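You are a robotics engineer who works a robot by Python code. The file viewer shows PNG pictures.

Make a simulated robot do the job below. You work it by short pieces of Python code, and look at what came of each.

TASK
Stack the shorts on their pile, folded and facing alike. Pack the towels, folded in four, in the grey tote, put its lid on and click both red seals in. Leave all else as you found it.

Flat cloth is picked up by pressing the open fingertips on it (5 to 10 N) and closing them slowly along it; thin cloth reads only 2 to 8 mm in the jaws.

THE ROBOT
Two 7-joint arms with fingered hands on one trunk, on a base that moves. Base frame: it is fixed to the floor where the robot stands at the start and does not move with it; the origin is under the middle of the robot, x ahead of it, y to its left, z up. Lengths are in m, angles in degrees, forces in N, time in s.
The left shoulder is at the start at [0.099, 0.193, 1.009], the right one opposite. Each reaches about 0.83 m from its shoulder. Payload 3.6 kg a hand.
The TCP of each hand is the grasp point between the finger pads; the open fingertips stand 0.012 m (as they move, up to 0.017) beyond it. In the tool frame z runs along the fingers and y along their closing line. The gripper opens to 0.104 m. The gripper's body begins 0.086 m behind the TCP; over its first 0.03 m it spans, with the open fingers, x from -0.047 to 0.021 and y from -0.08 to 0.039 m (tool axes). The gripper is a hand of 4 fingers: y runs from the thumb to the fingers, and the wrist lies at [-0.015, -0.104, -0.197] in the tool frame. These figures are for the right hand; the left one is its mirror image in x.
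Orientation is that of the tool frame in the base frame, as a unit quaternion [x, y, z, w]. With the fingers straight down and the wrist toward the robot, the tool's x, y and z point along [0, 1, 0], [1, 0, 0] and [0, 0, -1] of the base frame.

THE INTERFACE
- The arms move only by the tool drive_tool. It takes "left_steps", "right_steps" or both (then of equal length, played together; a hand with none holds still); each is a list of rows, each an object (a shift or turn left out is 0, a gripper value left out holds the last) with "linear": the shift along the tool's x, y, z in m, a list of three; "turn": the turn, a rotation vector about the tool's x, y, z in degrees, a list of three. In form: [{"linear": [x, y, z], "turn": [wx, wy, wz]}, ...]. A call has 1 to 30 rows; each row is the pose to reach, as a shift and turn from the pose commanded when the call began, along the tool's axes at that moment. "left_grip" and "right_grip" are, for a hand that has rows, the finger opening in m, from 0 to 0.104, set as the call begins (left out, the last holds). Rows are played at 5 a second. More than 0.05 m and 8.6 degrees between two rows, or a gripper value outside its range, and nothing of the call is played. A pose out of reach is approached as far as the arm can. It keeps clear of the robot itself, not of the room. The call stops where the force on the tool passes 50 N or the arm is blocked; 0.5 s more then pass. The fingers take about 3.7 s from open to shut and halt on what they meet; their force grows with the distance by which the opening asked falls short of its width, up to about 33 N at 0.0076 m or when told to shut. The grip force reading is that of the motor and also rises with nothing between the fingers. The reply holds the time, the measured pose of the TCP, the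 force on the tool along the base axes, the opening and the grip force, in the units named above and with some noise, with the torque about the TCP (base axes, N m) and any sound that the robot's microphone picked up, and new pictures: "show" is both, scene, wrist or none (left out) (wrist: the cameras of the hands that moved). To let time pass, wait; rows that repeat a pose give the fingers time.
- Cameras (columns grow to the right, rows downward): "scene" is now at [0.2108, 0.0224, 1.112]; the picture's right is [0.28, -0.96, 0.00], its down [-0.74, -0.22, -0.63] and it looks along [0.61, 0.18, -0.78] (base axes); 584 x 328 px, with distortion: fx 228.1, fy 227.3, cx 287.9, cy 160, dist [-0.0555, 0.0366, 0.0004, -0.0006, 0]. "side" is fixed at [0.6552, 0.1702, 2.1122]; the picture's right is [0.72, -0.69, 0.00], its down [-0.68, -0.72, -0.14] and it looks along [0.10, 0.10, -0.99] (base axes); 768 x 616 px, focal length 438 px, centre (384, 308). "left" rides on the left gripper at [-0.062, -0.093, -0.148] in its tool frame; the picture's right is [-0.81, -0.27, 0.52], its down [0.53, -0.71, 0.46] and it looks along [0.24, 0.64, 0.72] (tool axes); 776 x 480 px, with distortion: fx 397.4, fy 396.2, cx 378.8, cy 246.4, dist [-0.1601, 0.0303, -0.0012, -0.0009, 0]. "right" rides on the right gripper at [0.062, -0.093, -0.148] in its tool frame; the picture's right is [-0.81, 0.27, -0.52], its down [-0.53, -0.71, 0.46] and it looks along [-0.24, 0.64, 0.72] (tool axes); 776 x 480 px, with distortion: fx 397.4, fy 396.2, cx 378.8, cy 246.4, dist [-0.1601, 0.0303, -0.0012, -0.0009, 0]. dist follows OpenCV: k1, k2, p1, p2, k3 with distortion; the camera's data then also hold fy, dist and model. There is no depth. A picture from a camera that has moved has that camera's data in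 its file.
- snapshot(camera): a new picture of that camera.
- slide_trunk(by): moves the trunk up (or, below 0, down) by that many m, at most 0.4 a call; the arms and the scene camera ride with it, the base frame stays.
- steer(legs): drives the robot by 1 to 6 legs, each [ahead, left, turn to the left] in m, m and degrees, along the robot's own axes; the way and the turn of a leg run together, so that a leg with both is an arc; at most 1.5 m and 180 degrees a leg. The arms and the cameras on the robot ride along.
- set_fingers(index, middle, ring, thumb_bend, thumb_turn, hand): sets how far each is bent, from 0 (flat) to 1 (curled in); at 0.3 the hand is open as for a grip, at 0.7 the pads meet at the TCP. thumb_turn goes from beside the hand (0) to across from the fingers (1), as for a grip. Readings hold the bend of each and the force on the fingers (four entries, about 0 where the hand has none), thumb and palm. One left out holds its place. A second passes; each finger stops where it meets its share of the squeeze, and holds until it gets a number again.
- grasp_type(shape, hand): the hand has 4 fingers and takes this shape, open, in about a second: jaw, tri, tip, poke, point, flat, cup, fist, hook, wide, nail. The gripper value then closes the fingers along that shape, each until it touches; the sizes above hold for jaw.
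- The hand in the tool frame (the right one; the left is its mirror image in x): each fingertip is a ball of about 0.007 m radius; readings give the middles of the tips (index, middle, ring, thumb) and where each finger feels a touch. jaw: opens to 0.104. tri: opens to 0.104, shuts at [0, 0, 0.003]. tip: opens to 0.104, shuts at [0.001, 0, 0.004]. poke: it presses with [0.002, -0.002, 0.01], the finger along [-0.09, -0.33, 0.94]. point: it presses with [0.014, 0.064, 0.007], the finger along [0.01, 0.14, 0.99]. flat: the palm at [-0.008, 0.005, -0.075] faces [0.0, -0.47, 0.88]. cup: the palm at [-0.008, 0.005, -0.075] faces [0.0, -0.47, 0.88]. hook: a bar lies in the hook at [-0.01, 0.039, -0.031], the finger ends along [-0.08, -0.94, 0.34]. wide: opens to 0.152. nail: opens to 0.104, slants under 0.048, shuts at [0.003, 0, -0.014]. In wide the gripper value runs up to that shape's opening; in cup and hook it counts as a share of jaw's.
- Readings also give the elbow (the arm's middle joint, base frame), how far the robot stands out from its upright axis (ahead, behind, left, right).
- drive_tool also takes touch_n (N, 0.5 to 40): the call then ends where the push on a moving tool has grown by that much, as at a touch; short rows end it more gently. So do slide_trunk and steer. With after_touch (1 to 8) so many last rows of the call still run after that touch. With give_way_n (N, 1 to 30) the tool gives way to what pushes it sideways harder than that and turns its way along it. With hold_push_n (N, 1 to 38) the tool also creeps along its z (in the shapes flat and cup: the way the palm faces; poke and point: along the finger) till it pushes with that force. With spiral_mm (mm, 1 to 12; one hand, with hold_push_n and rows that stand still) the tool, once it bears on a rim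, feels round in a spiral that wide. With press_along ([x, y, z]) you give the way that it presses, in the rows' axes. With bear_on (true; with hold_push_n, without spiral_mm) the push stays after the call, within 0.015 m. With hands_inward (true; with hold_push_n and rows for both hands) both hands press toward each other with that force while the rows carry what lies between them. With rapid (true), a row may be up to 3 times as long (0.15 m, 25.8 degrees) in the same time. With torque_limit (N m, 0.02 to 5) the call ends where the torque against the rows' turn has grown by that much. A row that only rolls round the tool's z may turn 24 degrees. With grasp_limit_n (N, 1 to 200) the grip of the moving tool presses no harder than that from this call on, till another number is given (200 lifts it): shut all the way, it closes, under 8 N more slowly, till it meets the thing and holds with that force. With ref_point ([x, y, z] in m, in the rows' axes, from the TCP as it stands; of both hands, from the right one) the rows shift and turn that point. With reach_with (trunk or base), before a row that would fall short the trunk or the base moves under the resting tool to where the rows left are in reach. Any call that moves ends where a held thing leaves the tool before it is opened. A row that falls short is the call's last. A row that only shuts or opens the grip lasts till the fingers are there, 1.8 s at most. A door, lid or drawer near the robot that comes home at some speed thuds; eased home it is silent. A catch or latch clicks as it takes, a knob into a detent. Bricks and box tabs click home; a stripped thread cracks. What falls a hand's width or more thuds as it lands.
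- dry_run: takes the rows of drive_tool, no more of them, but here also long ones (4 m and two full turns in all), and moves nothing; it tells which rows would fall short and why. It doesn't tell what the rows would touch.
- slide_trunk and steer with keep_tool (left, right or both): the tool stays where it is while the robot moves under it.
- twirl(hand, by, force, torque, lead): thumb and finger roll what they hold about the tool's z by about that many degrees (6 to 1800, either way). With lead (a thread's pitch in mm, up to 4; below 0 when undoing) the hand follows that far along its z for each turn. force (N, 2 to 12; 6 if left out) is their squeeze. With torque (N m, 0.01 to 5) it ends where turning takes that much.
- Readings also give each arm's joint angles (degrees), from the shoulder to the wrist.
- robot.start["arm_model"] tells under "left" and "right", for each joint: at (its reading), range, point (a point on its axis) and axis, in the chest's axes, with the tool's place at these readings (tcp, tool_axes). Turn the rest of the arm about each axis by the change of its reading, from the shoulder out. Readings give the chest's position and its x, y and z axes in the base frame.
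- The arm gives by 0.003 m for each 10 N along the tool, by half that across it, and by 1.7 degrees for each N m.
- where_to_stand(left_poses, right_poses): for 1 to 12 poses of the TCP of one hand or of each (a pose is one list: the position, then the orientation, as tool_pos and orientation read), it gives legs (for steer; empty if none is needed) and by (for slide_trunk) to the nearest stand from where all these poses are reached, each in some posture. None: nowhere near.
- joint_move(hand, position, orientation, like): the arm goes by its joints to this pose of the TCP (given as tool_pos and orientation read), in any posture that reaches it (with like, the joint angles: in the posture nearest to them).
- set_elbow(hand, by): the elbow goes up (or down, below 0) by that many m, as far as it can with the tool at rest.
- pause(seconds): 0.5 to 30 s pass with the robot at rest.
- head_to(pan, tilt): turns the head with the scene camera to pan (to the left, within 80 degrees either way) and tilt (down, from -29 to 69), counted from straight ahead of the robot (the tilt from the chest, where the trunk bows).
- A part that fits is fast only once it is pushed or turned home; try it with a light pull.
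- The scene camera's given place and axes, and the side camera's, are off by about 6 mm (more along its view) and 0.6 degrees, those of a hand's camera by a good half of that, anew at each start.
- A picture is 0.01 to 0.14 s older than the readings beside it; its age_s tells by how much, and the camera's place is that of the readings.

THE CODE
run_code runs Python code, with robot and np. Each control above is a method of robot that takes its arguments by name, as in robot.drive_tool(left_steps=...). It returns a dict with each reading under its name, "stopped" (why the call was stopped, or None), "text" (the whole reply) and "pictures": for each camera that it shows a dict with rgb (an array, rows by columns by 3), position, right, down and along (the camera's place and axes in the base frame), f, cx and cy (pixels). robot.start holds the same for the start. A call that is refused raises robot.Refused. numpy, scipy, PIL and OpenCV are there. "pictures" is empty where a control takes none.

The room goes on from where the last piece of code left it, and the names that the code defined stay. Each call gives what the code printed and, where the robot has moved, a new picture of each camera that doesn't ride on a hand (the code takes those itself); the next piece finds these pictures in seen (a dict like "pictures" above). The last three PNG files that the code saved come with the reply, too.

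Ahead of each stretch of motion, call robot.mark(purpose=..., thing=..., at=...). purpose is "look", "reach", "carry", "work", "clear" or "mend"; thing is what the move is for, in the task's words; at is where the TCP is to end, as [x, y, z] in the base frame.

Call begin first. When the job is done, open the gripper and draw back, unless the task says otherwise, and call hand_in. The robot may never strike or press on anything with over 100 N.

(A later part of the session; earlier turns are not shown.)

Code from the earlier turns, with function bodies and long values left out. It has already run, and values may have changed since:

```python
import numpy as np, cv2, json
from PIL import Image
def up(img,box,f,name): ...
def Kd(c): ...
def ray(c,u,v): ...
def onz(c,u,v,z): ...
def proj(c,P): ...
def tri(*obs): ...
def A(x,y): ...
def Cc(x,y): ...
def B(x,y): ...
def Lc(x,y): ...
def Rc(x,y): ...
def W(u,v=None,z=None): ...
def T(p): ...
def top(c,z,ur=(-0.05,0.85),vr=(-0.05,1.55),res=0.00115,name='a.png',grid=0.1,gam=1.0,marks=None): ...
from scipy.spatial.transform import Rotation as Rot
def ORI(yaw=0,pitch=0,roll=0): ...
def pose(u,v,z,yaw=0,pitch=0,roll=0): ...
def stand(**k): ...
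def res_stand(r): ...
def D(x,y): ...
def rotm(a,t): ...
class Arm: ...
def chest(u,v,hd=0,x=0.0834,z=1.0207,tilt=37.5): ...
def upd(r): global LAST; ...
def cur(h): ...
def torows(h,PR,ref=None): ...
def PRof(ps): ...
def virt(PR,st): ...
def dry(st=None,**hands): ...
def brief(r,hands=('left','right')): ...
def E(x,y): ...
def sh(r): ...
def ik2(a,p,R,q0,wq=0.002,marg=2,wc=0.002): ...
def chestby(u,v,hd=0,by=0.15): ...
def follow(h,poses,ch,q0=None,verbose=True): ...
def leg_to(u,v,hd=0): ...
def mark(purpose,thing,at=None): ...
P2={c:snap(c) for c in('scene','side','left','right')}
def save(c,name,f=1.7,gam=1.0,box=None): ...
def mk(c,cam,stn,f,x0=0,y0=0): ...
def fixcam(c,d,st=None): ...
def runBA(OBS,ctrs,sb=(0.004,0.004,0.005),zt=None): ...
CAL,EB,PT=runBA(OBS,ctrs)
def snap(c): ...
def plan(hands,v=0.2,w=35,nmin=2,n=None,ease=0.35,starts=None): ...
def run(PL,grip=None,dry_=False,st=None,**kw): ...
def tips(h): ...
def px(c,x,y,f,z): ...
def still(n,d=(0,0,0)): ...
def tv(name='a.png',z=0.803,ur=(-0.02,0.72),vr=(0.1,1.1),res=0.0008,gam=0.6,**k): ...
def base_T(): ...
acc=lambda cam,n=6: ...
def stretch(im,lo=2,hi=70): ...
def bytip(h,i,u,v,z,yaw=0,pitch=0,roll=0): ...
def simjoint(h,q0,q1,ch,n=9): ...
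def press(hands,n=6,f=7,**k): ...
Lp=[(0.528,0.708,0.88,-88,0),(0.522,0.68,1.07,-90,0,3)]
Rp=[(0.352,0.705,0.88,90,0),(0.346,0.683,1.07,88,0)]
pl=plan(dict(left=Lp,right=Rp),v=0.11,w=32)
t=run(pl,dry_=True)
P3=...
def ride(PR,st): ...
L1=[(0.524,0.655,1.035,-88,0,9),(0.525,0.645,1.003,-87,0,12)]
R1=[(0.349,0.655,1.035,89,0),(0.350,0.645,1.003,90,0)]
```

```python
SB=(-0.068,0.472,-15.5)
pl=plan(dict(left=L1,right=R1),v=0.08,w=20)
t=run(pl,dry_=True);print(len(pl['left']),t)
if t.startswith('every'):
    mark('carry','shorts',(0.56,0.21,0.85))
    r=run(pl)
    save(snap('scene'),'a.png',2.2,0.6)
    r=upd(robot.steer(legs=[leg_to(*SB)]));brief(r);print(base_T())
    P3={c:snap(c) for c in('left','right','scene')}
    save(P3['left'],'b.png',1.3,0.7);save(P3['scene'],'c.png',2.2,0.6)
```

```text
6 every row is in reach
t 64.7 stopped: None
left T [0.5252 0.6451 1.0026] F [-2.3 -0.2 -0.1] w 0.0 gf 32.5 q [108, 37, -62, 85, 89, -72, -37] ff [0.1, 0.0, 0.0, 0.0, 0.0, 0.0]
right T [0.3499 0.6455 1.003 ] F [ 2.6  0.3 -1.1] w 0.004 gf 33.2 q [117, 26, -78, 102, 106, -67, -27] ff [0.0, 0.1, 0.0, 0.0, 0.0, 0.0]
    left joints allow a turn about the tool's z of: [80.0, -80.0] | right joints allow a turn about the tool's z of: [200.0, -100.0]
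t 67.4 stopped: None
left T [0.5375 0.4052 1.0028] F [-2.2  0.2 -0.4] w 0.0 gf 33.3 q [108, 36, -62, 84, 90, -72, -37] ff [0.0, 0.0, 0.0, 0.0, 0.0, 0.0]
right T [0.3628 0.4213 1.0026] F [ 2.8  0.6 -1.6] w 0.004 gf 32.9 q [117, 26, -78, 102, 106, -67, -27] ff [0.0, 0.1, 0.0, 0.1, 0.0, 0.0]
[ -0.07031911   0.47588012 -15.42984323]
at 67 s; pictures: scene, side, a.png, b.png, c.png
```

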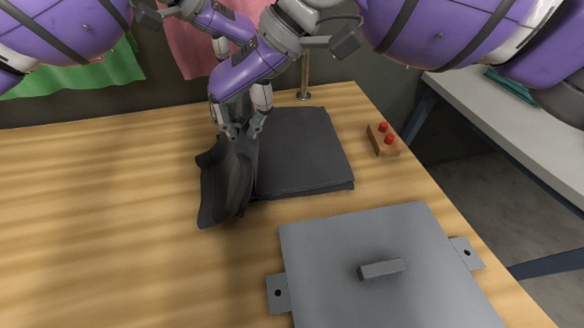

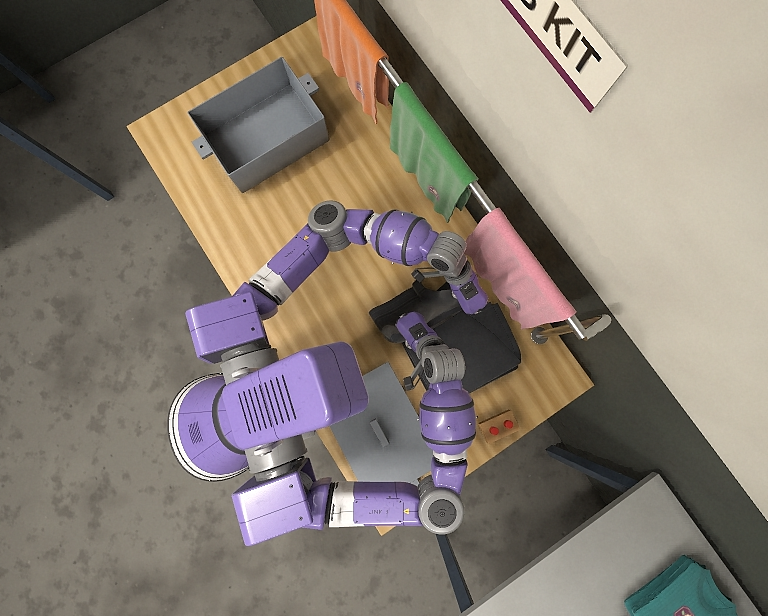

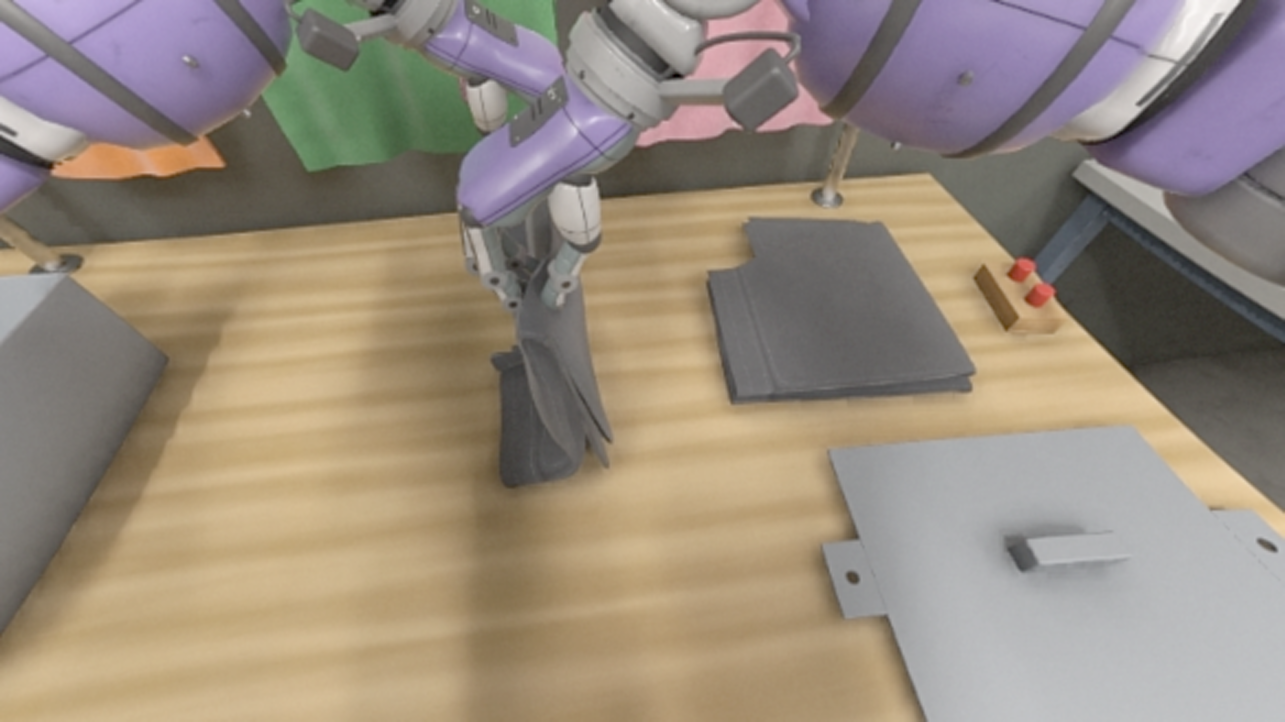

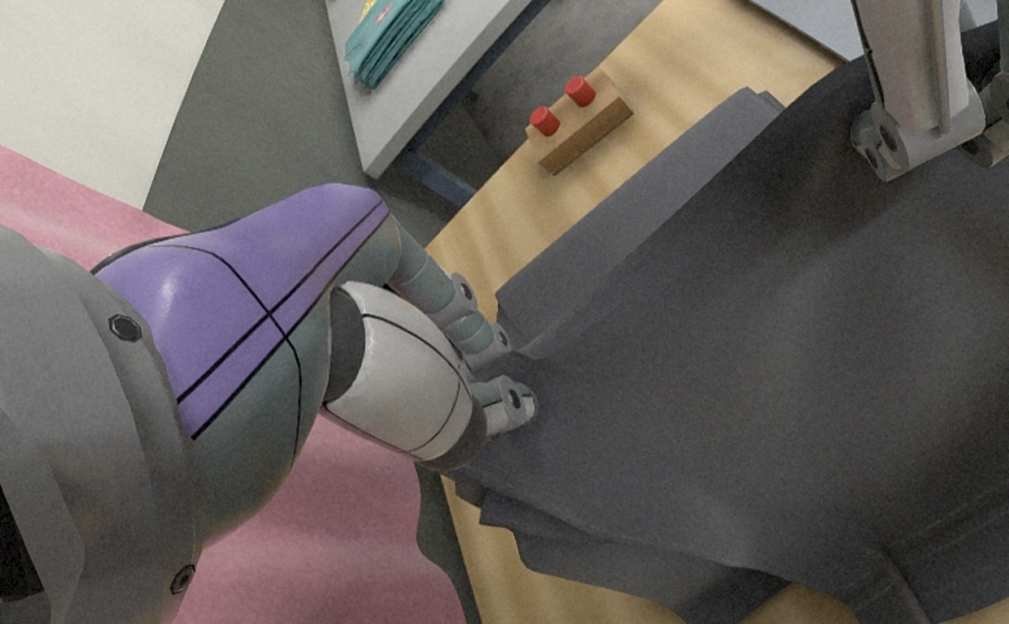

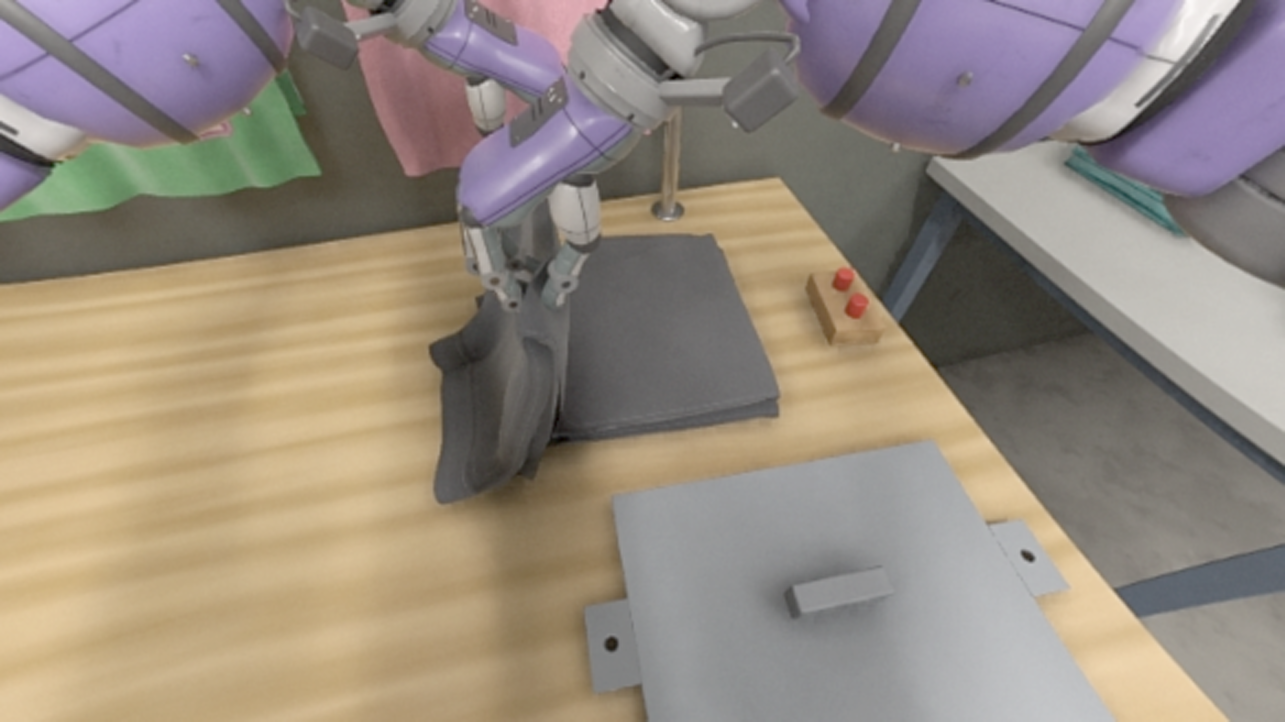

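```python
tv('a.png',ur=(0.2,0.72),vr=(0.1,0.7),res=0.0006)
save(snap('right'),'b.png',1.3,0.7)
save(snap('scene'),'c.png',6,0.55,(170,90,370,250))
```

```text
at 68 s; pictures: a.png, b.png, c.png
```

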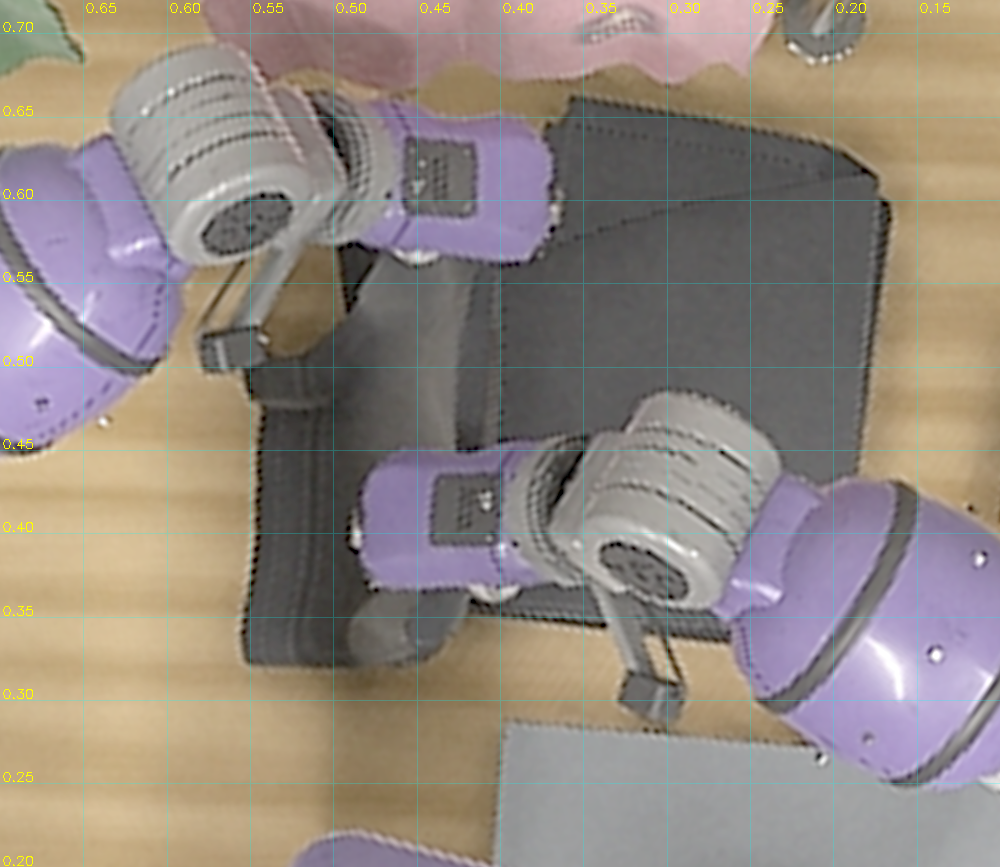

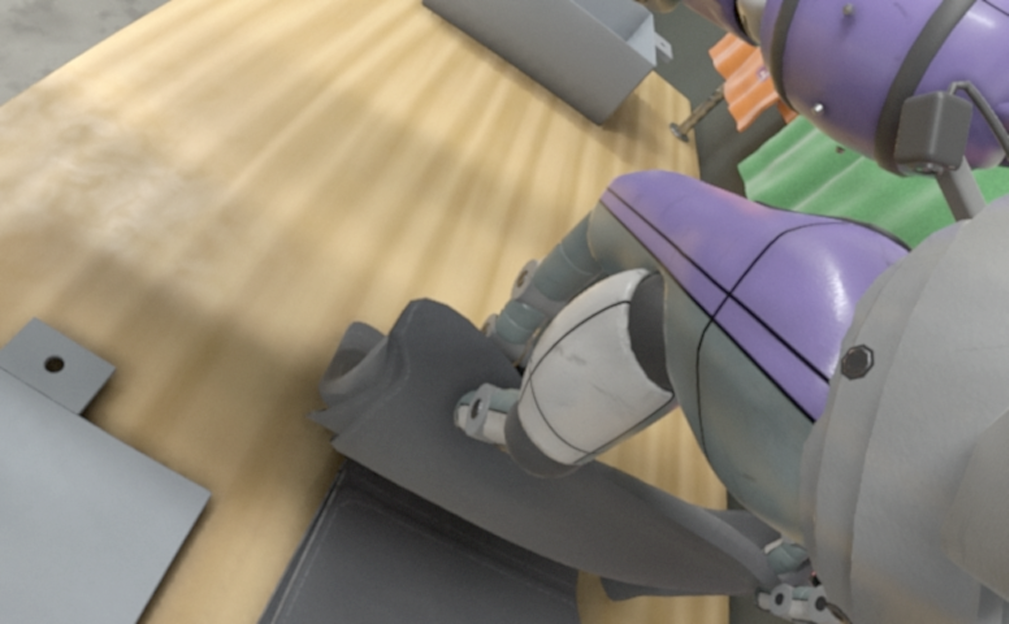

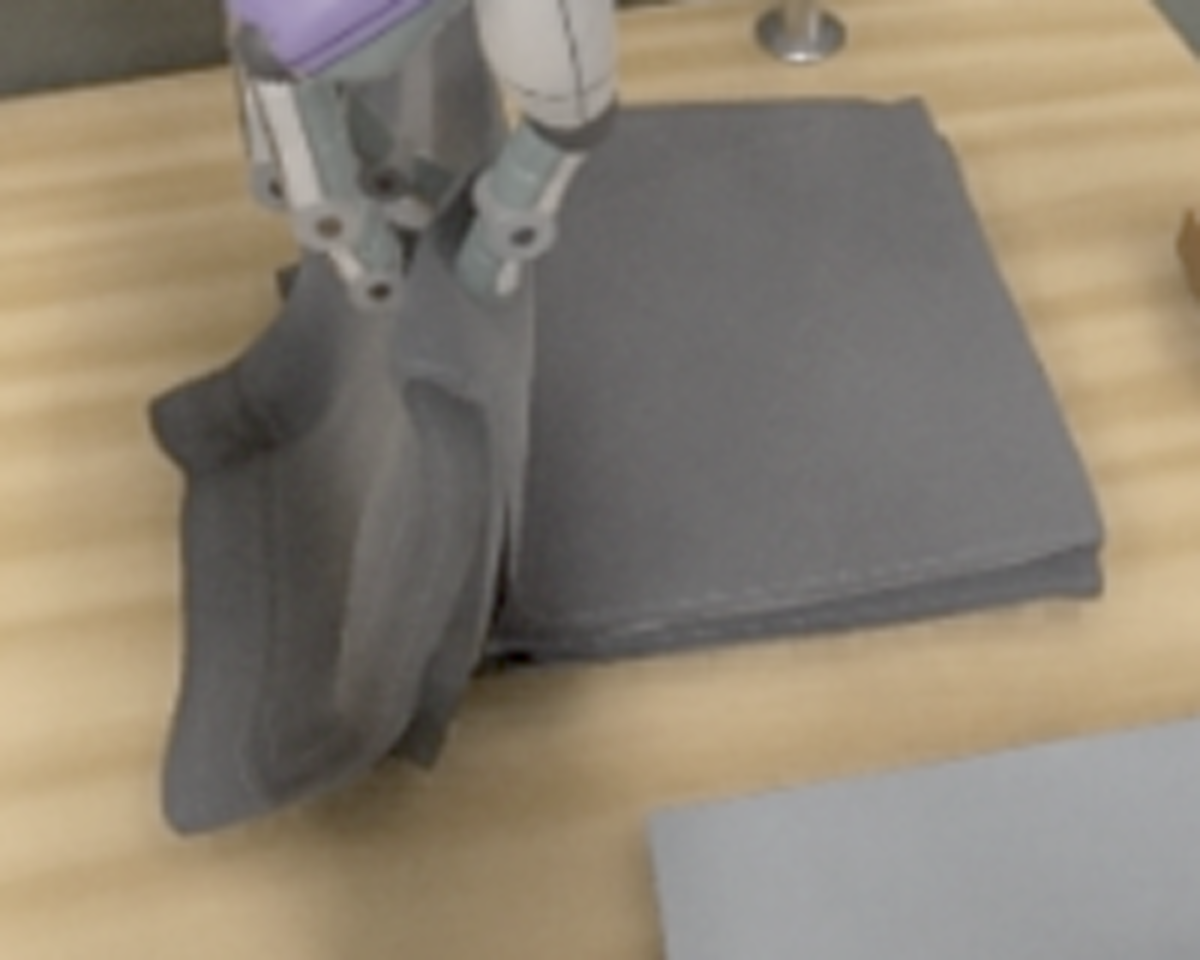

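```python
Lp=[(0.56,0.36,0.985,-94,0,15),(0.567,0.28,0.93,-96,0,17)]
Rp=[(0.386,0.377,0.985,84,4),(0.393,0.298,0.93,84,12)]
pl=plan(dict(left=Lp,right=Rp),v=0.08,w=20)
t=run(pl,dry_=True);print(len(pl['left']),t)
if t.startswith('every'):
    r=run(pl)
    tv('a.png',ur=(0.2,0.72),vr=(0.1,0.7),res=0.0006)
    save(snap('right'),'b.png',1.3,0.7)
    save(snap('scene'),'c.png',6,0.55,(190,80,390,240))
```

```text
12 every row is in reach
t 70.7 stopped: None
left T [0.5667 0.2794 0.9296] F [-2.3  0.5 -0.3] w 0.0 gf 33.1 q [105, 15, -66, 61, 81, -62, -47] ff [0.0, 0.1, 0.0, 0.0, 0.0, 0.1]
right T [0.3932 0.2972 0.9296] F [ 2.2  0.3 -1.2] w 0.004 gf 33.0 q [101, 41, -72, 91, 117, -67, -59] ff [0.0, 0.1, 0.0, 0.0, 0.0, 0.0]
    left joints allow a turn about the tool's z of: [30.0, -90.0] | right joints allow a turn about the tool's z of: [200.0, -130.0]
at 71 s; pictures: scene, side, a.png, b.png, c.png
```

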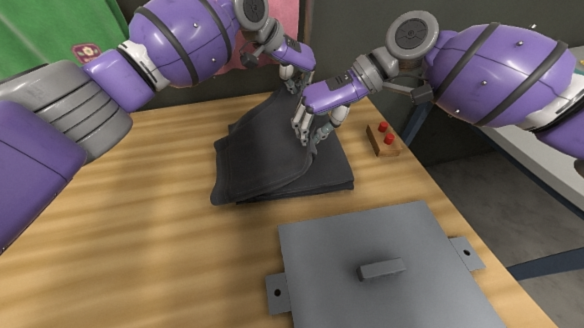

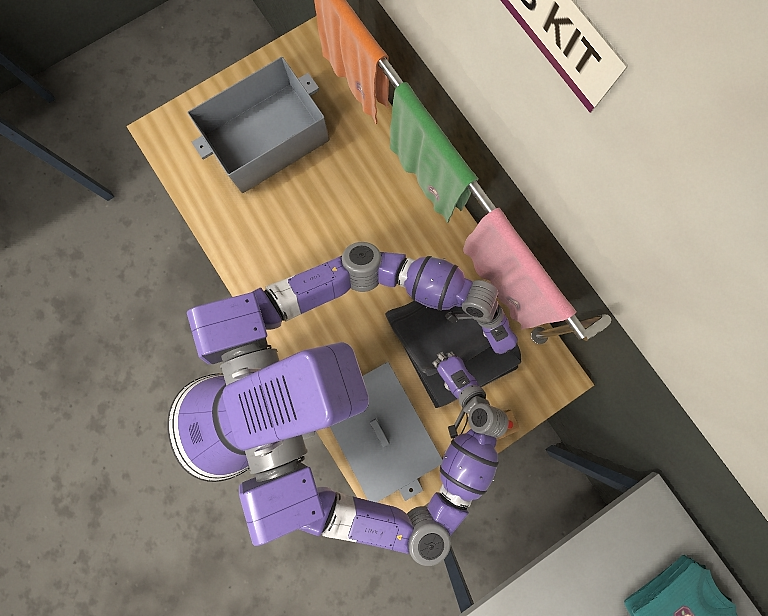

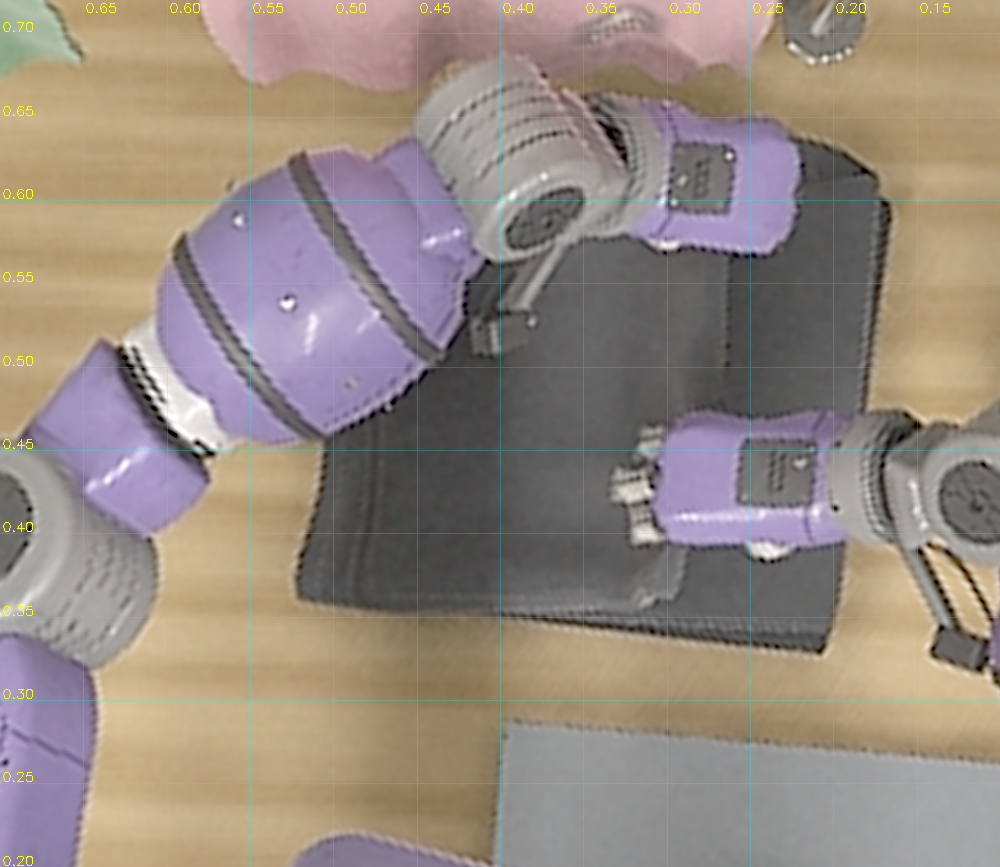

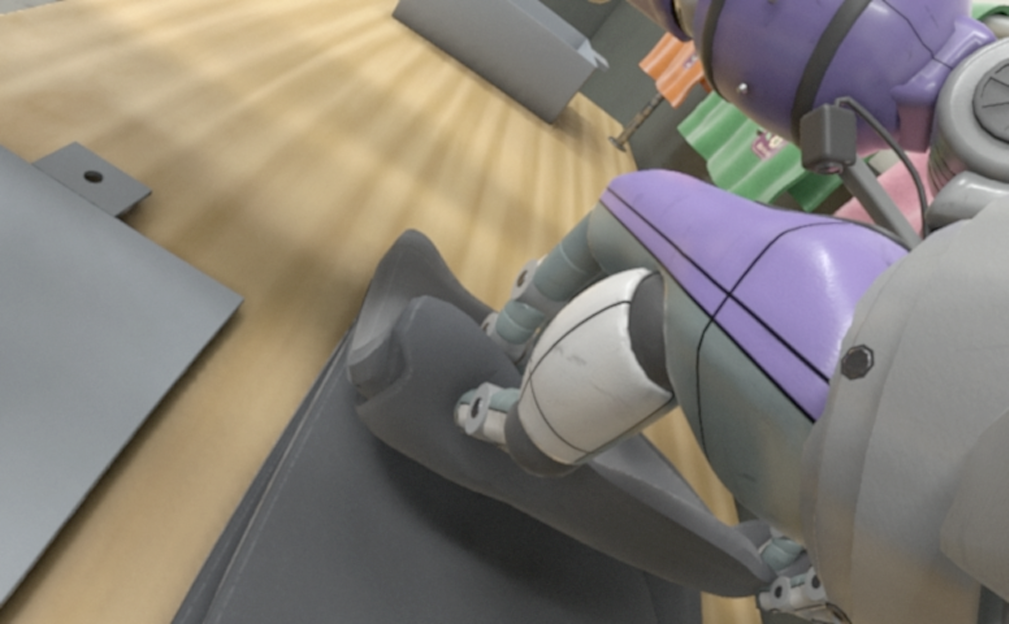

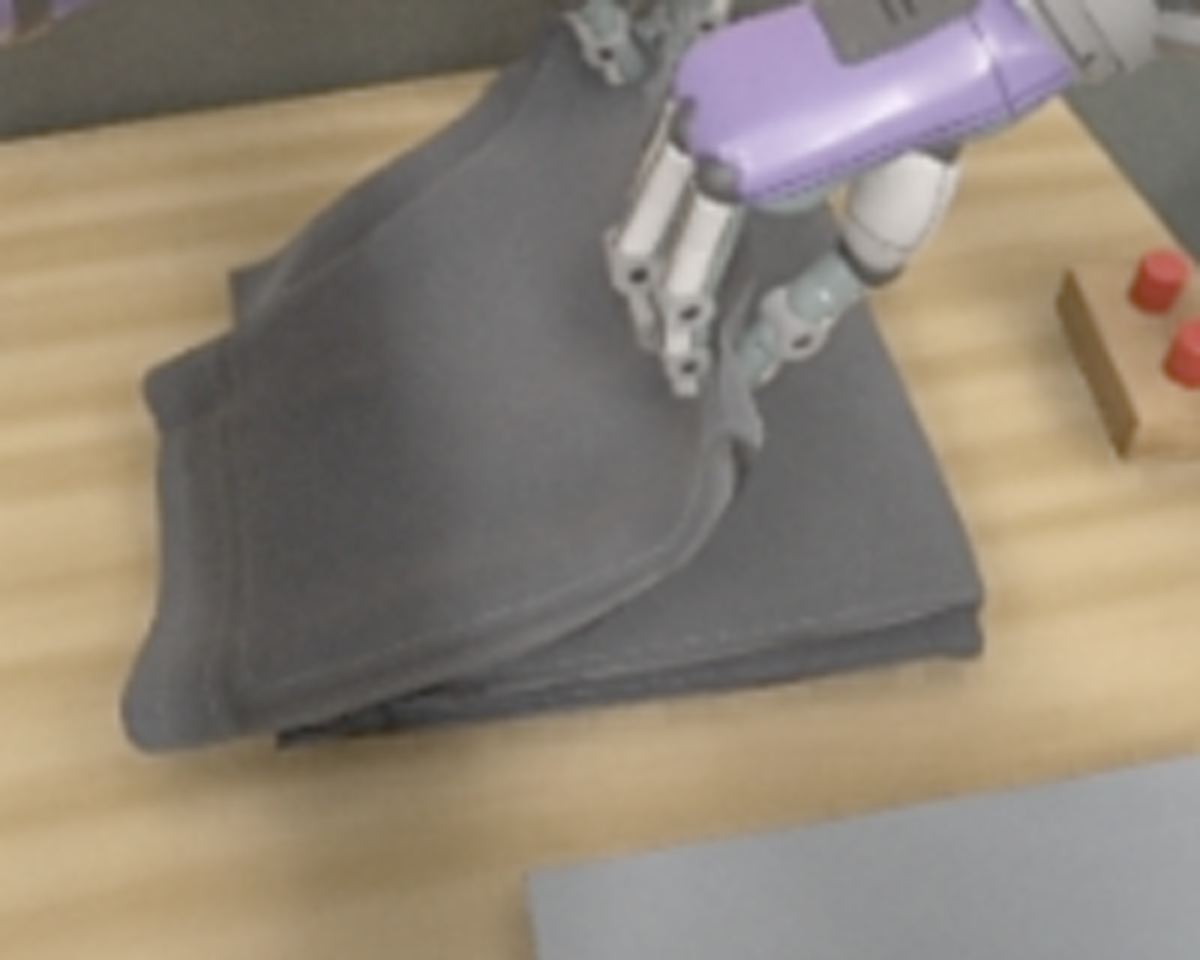

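```python
for pt in (-10,-5,0):
    Lp=[(0.563,0.24,0.885,-96,pt/2,18),(0.56,0.214,0.85,-96,pt,18)]
    Rp=[(0.389,0.258,0.885,84,22),(0.386,0.232,0.85,84,30)]
    pl=plan(dict(left=Lp,right=Rp),v=0.07,w=18)
    t=run(pl,dry_=True);print(pt,len(pl['left']),t)
    if t.startswith('every'): break
if t.startswith('every'):
    r=run(pl)
    tv('a.png',z=0.83,ur=(0.2,0.72),vr=(0.1,0.7),res=0.0006)
    save(snap('left'),'b.png',1.3,0.7)
    save(snap('scene'),'c.png',6,0.55,(190,80,390,240))
```

```text
-10 9 every row is in reach
t 73.1 stopped: None
left T [0.5603 0.2153 0.8526] F [-2.8  2.4  4.5] w 0.0 gf 32.8 q [106, -6, -79, 34, 79, -55, -48] ff [0.0, 0.0, 0.0, 0.0, 0.1, 0.1]
right T [0.3863 0.233  0.8533] F [3.5 1.7 5.2] w 0.0038 gf 32.5 q [84, 44, -64, 72, 134, -73, -91] ff [0.0, 0.0, 0.0, 0.0, 0.0, 0.0]
    left joints allow a turn about the tool's z of: [0.0, -100.0] | right joints allow a turn about the tool's z of: [60.0, -100.0]
at 73 s; pictures: scene, side, a.png, b.png, c.png
```

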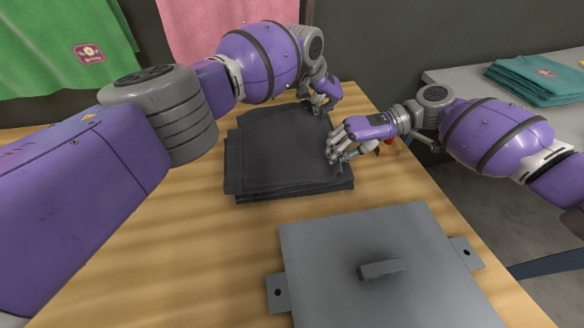

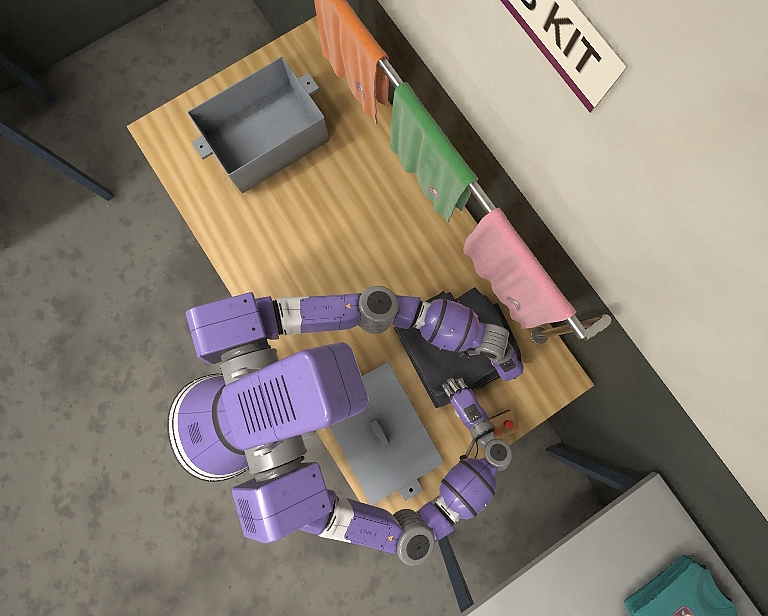

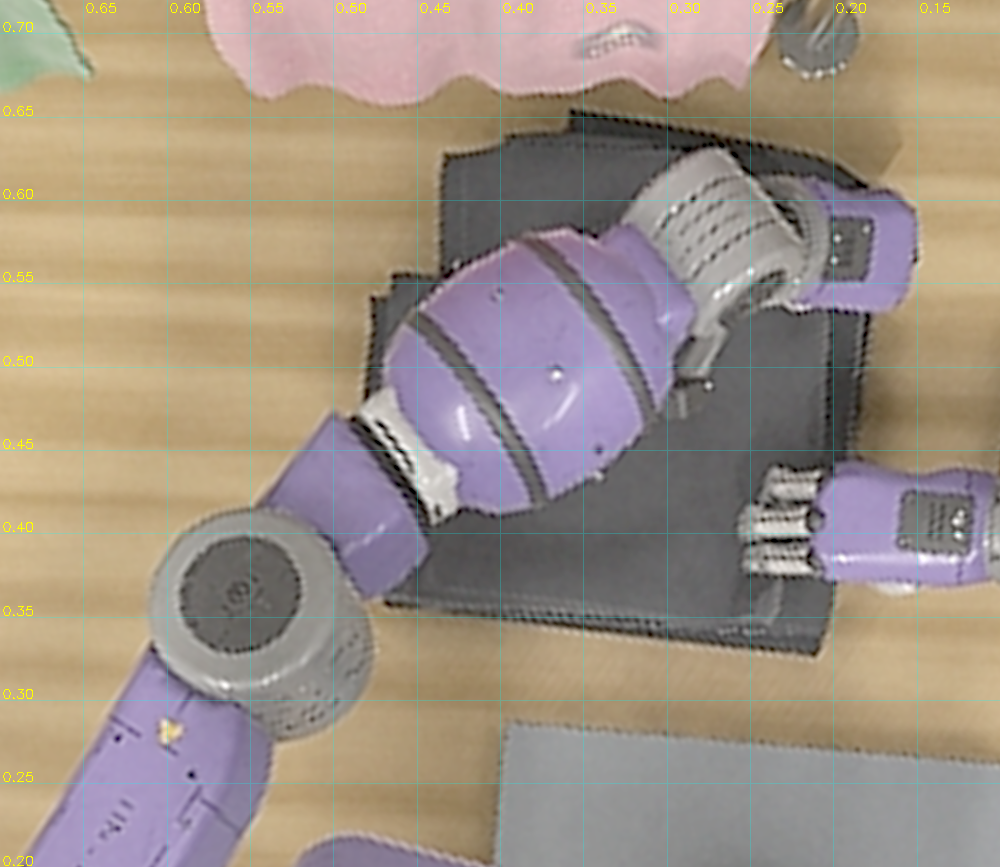

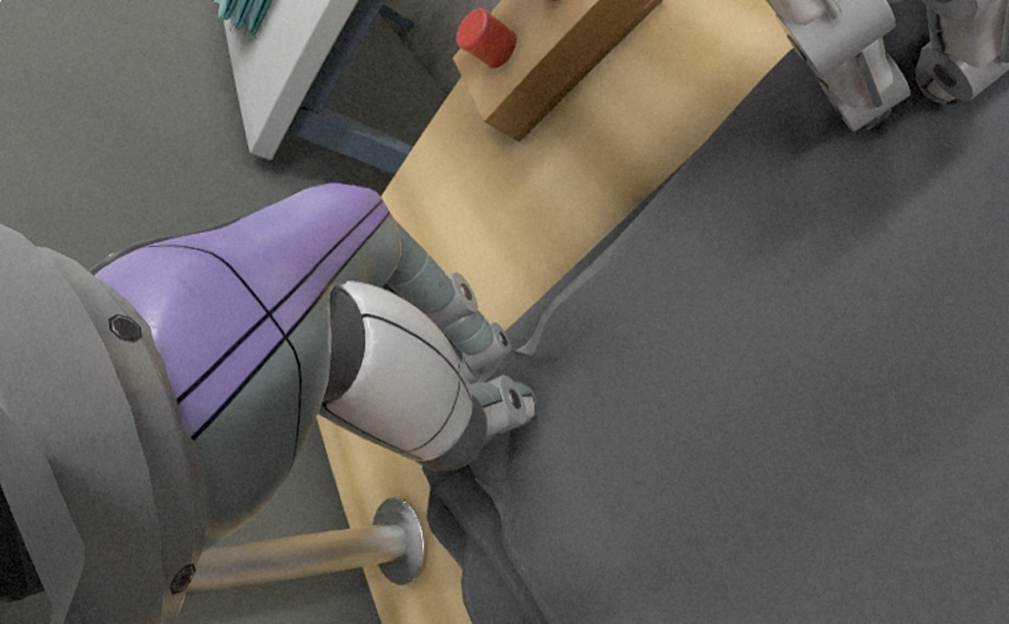

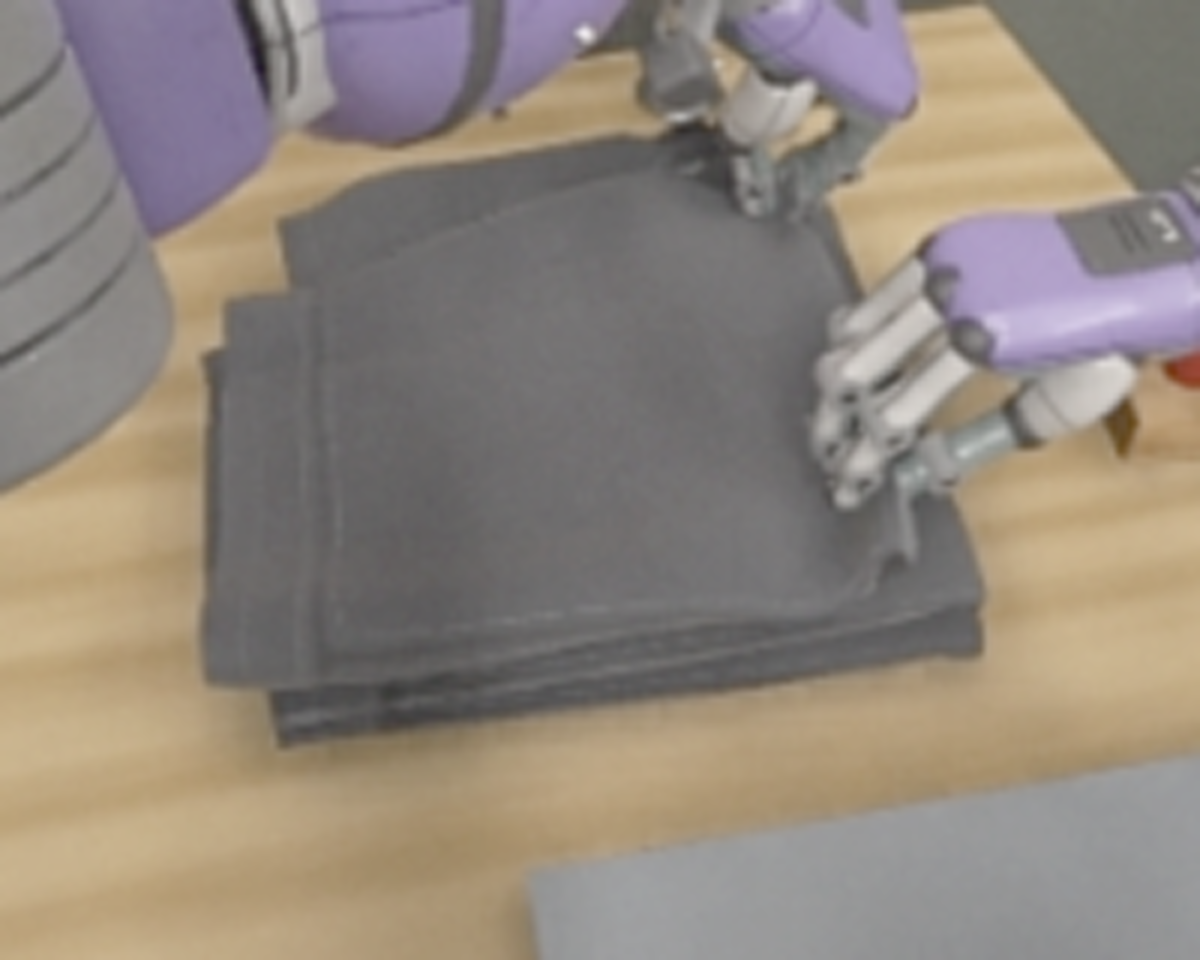

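```python
Lp=[(0.559,0.2,0.86,-96,-7,18)];Rp=[(0.385,0.218,0.861,84,30)]
pl=plan(dict(left=Lp,right=Rp),n=3);t=run(pl,dry_=True);print(t)
if t.startswith('every'):
    r=run(pl)
    mark('clear','shorts',(0.55,0.2,0.9))
    pl=plan(dict(left=[(0.559,0.2,0.866,-96,-7,18),(0.553,0.203,0.895,-94,-4,18)],right=[(0.385,0.216,0.868,84,30),(0.383,0.21,0.897,82,26)]),n=10,ease=0.8)
    r=run(pl,grip=dict(left=0.055,right=0.055))
    tv('a.png',z=0.83,ur=(0.2,0.72),vr=(0.1,0.7),res=0.0006)
    save(snap('left'),'b.png',1.3,0.7)
    save(snap('scene'),'c.png',6,0.55,(190,80,390,240))
```

```text
every row is in reach
t 74.0 stopped: None
left T [0.5589 0.1988 0.8579] F [-2.8  0.7  0.7] w 0.0 gf 32.8 q [106, -7, -77, 32, 81, -53, -51] ff [0.0, 0.1, 0.0, 0.0, 0.0, 0.1]
right T [0.3845 0.2171 0.8585] F [ 3.5  1.6 -0.3] w 0.0032 gf 33.3 q [85, 44, -63, 71, 135, -76, -91] ff [0.0, 0.1, 0.1, 0.0, 0.0, 0.0]
    left joints allow a turn about the tool's z of: [0.0, -100.0] | right joints allow a turn about the tool's z of: [60.0, -100.0]
t 76.5 stopped: None
left T [0.5532 0.2031 0.8951] F [-0.1 -0.1  0.1] w 0.0551 gf 0.0 q [110, 0, -82, 44, 85, -53, -42] ff [0.1, 0.0, 0.1, 0.0, 0.0, 0.0]
right T [0.3831 0.2095 0.8966] F [ 0.7  0.2 -0.1] w 0.0554 gf 0.1 q [88, 48, -63, 78, 132, -74, -83] ff [0.0, 0.0, 0.0, 0.0, 0.0, 0.0]
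    left joints allow a turn about the tool's z of: [10.0, -100.0] | right joints allow a turn about the tool's z of: [60.0, -110.0]
at 76 s; pictures: scene, side, a.png, b.png, c.png
```

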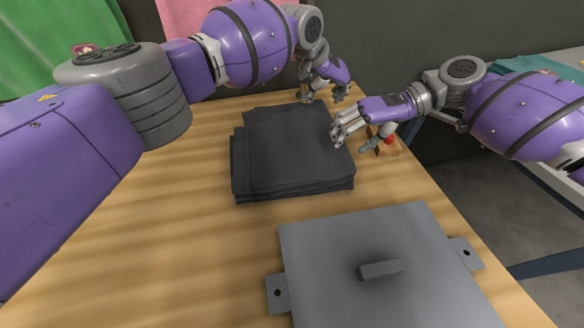

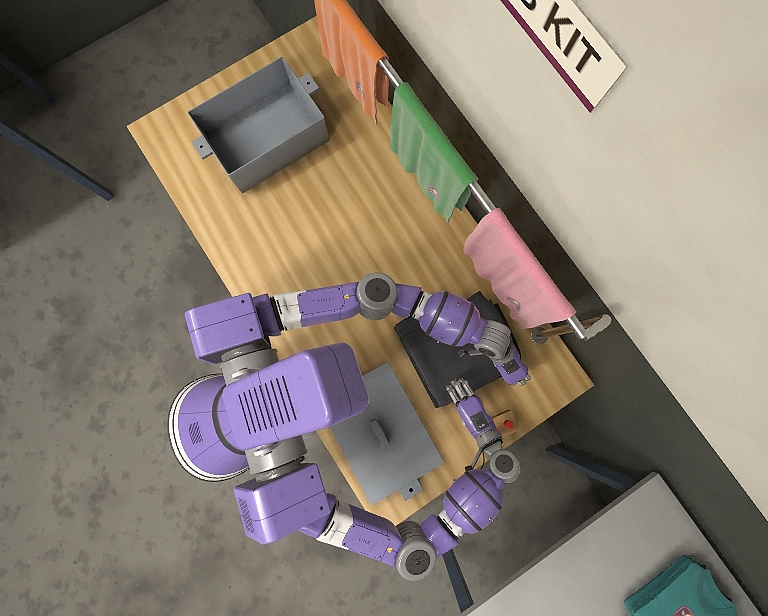

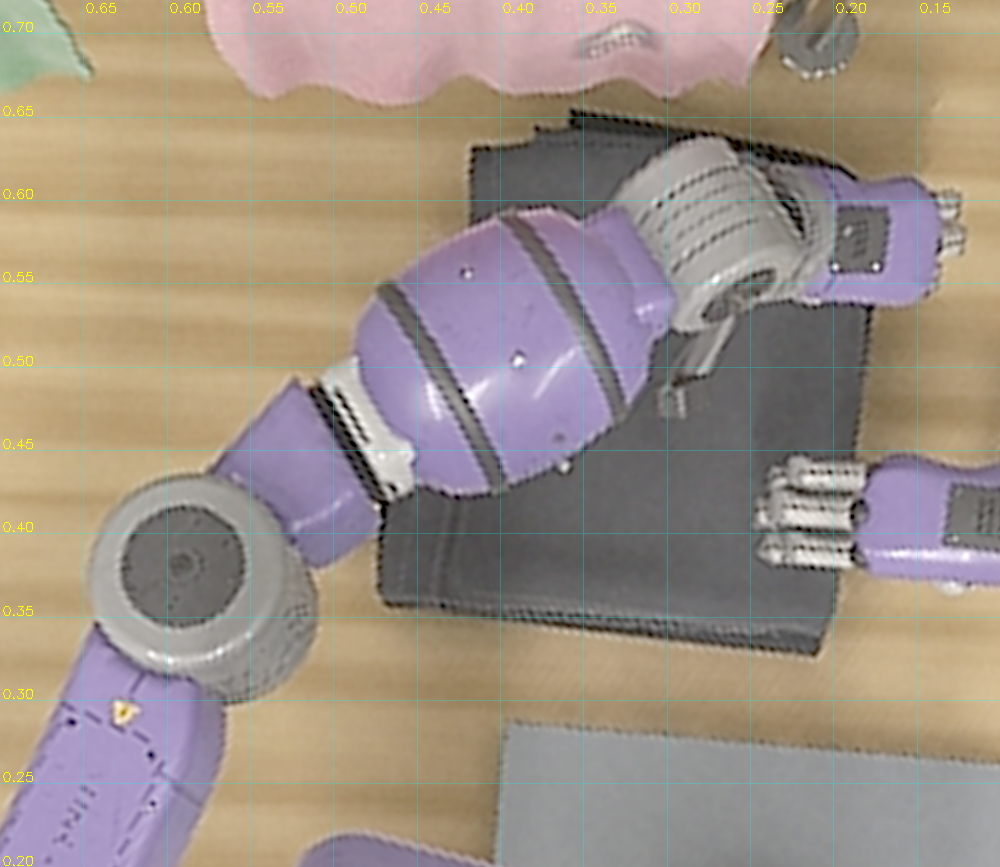

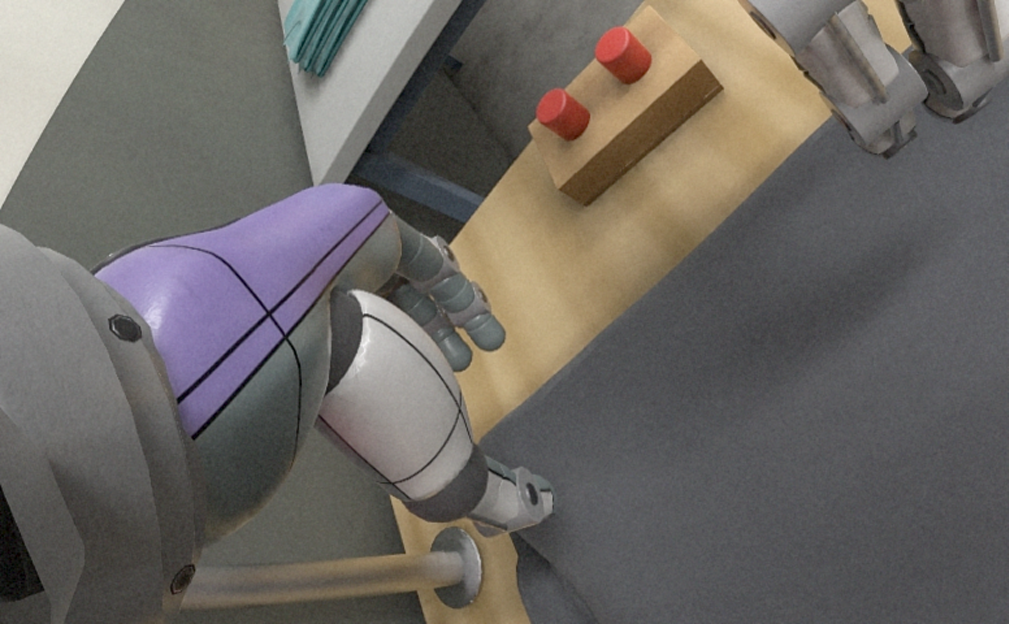

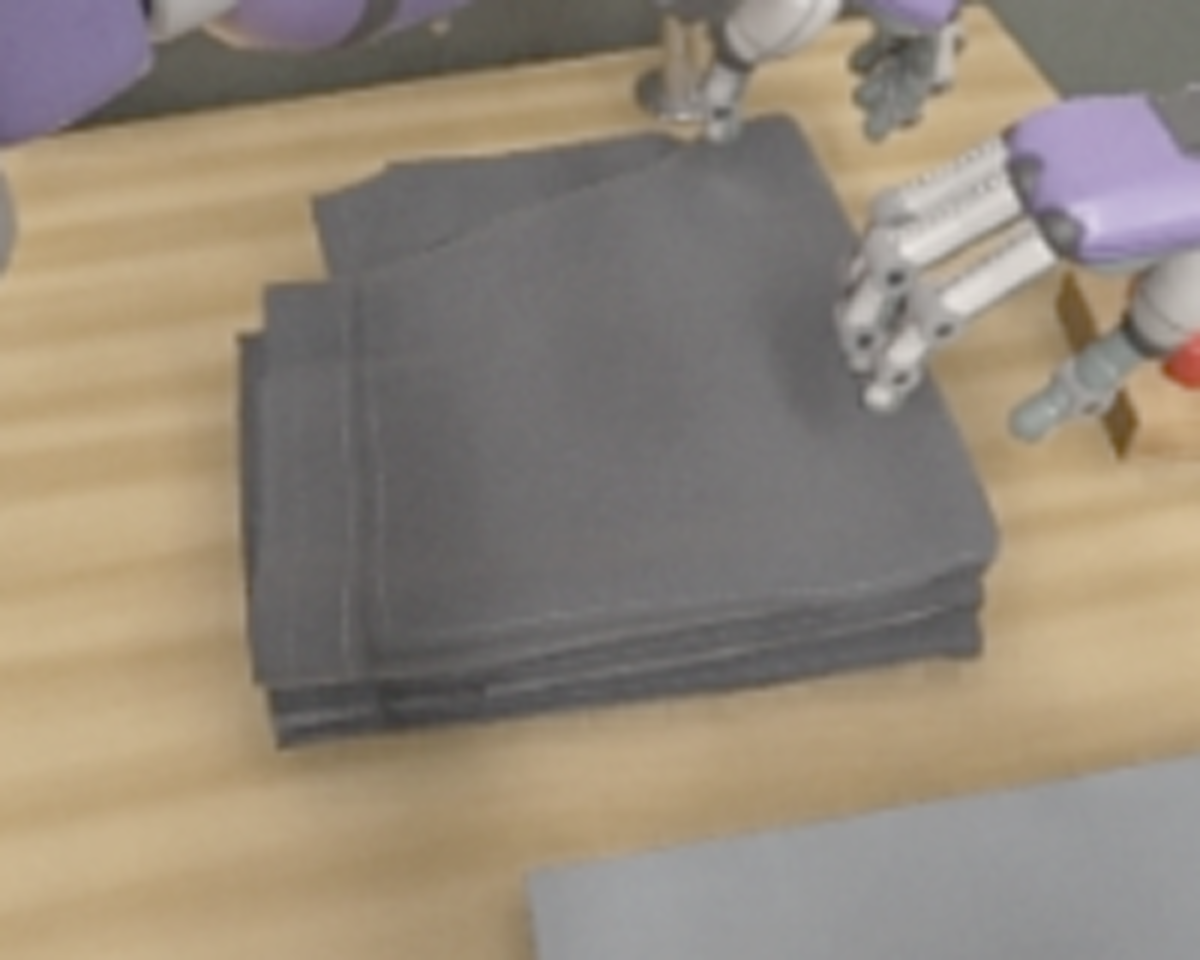

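```python
sd=acc('side',4)
l2c=fixcam(P2['left'],CAL['left']);r2c=fixcam(P2['right'],CAL['right'])
top(sd,1.222,(0.55,0.76),(0.15,1.35),0.0009,'a.png',0.05,1.0)
def front(c,u,vr,zr,res=0.001,name=None,grid=0.05,gam=1):
    zs=np.arange(zr[1],zr[0],-res);vs=np.arange(vr[1],vr[0],-res);zz,vv=np.meshgrid(zs,vs,indexing='ij')
    P=W(np.stack([np.full(zz.size,u),vv.ravel(),zz.ravel()],1));m=proj(c,P).astype('f4')
    R=np.array([c['right'],c['down'],c['along']]); Q=(P-np.array(c['position']))@R.T
    m[(Q[:,2]<0.01)|((Q[:,0]**2+Q[:,1]**2)/Q[:,2]**2>3.5)]=-10
    im=cv2.remap(c['rgb'],m[:,0].reshape(zz.shape),m[:,1].reshape(zz.shape),cv2.INTER_CUBIC)
    if gam!=1: im=(255*(im/255.)**gam).astype('u1')
    ov=im.copy()
    for g in np.arange(np.ceil(zr[0]/grid)*grid,zr[1],grid):
        y=int(round((zr[1]-g)/res));cv2.line(ov,(0,y),(im.shape[1],y),(0,255,255),1);[cv2.putText(i,'%.2f'%g,(2,y-2),0,0.45,(255,255,0),1) for i in(im,ov)]
    for g in np.arange(np.ceil(vr[0]/grid)*grid,vr[1],grid):
        x=int(round((vr[1]-g)/res));cv2.line(ov,(x,0),(x,im.shape[0]),(0,255,255),1);[cv2.putText(i,'%.2f'%g,(x+2,12),0,0.45,(255,255,0),1) for i in(im,ov)]
    im=cv2.addWeighted(im,0.75,ov,0.25,0)
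    if name: Image.fromarray(im).save(name)
    return im
Image.fromarray(np.hstack([front(l2c,0.64,(0.8,1.35),(0.92,1.3),0.0008),front(r2c,0.64,(0.15,0.7),(0.92,1.3),0.0008)])).save('b.png')
```

```text
at 76 s; pictures: a.png, b.png
```

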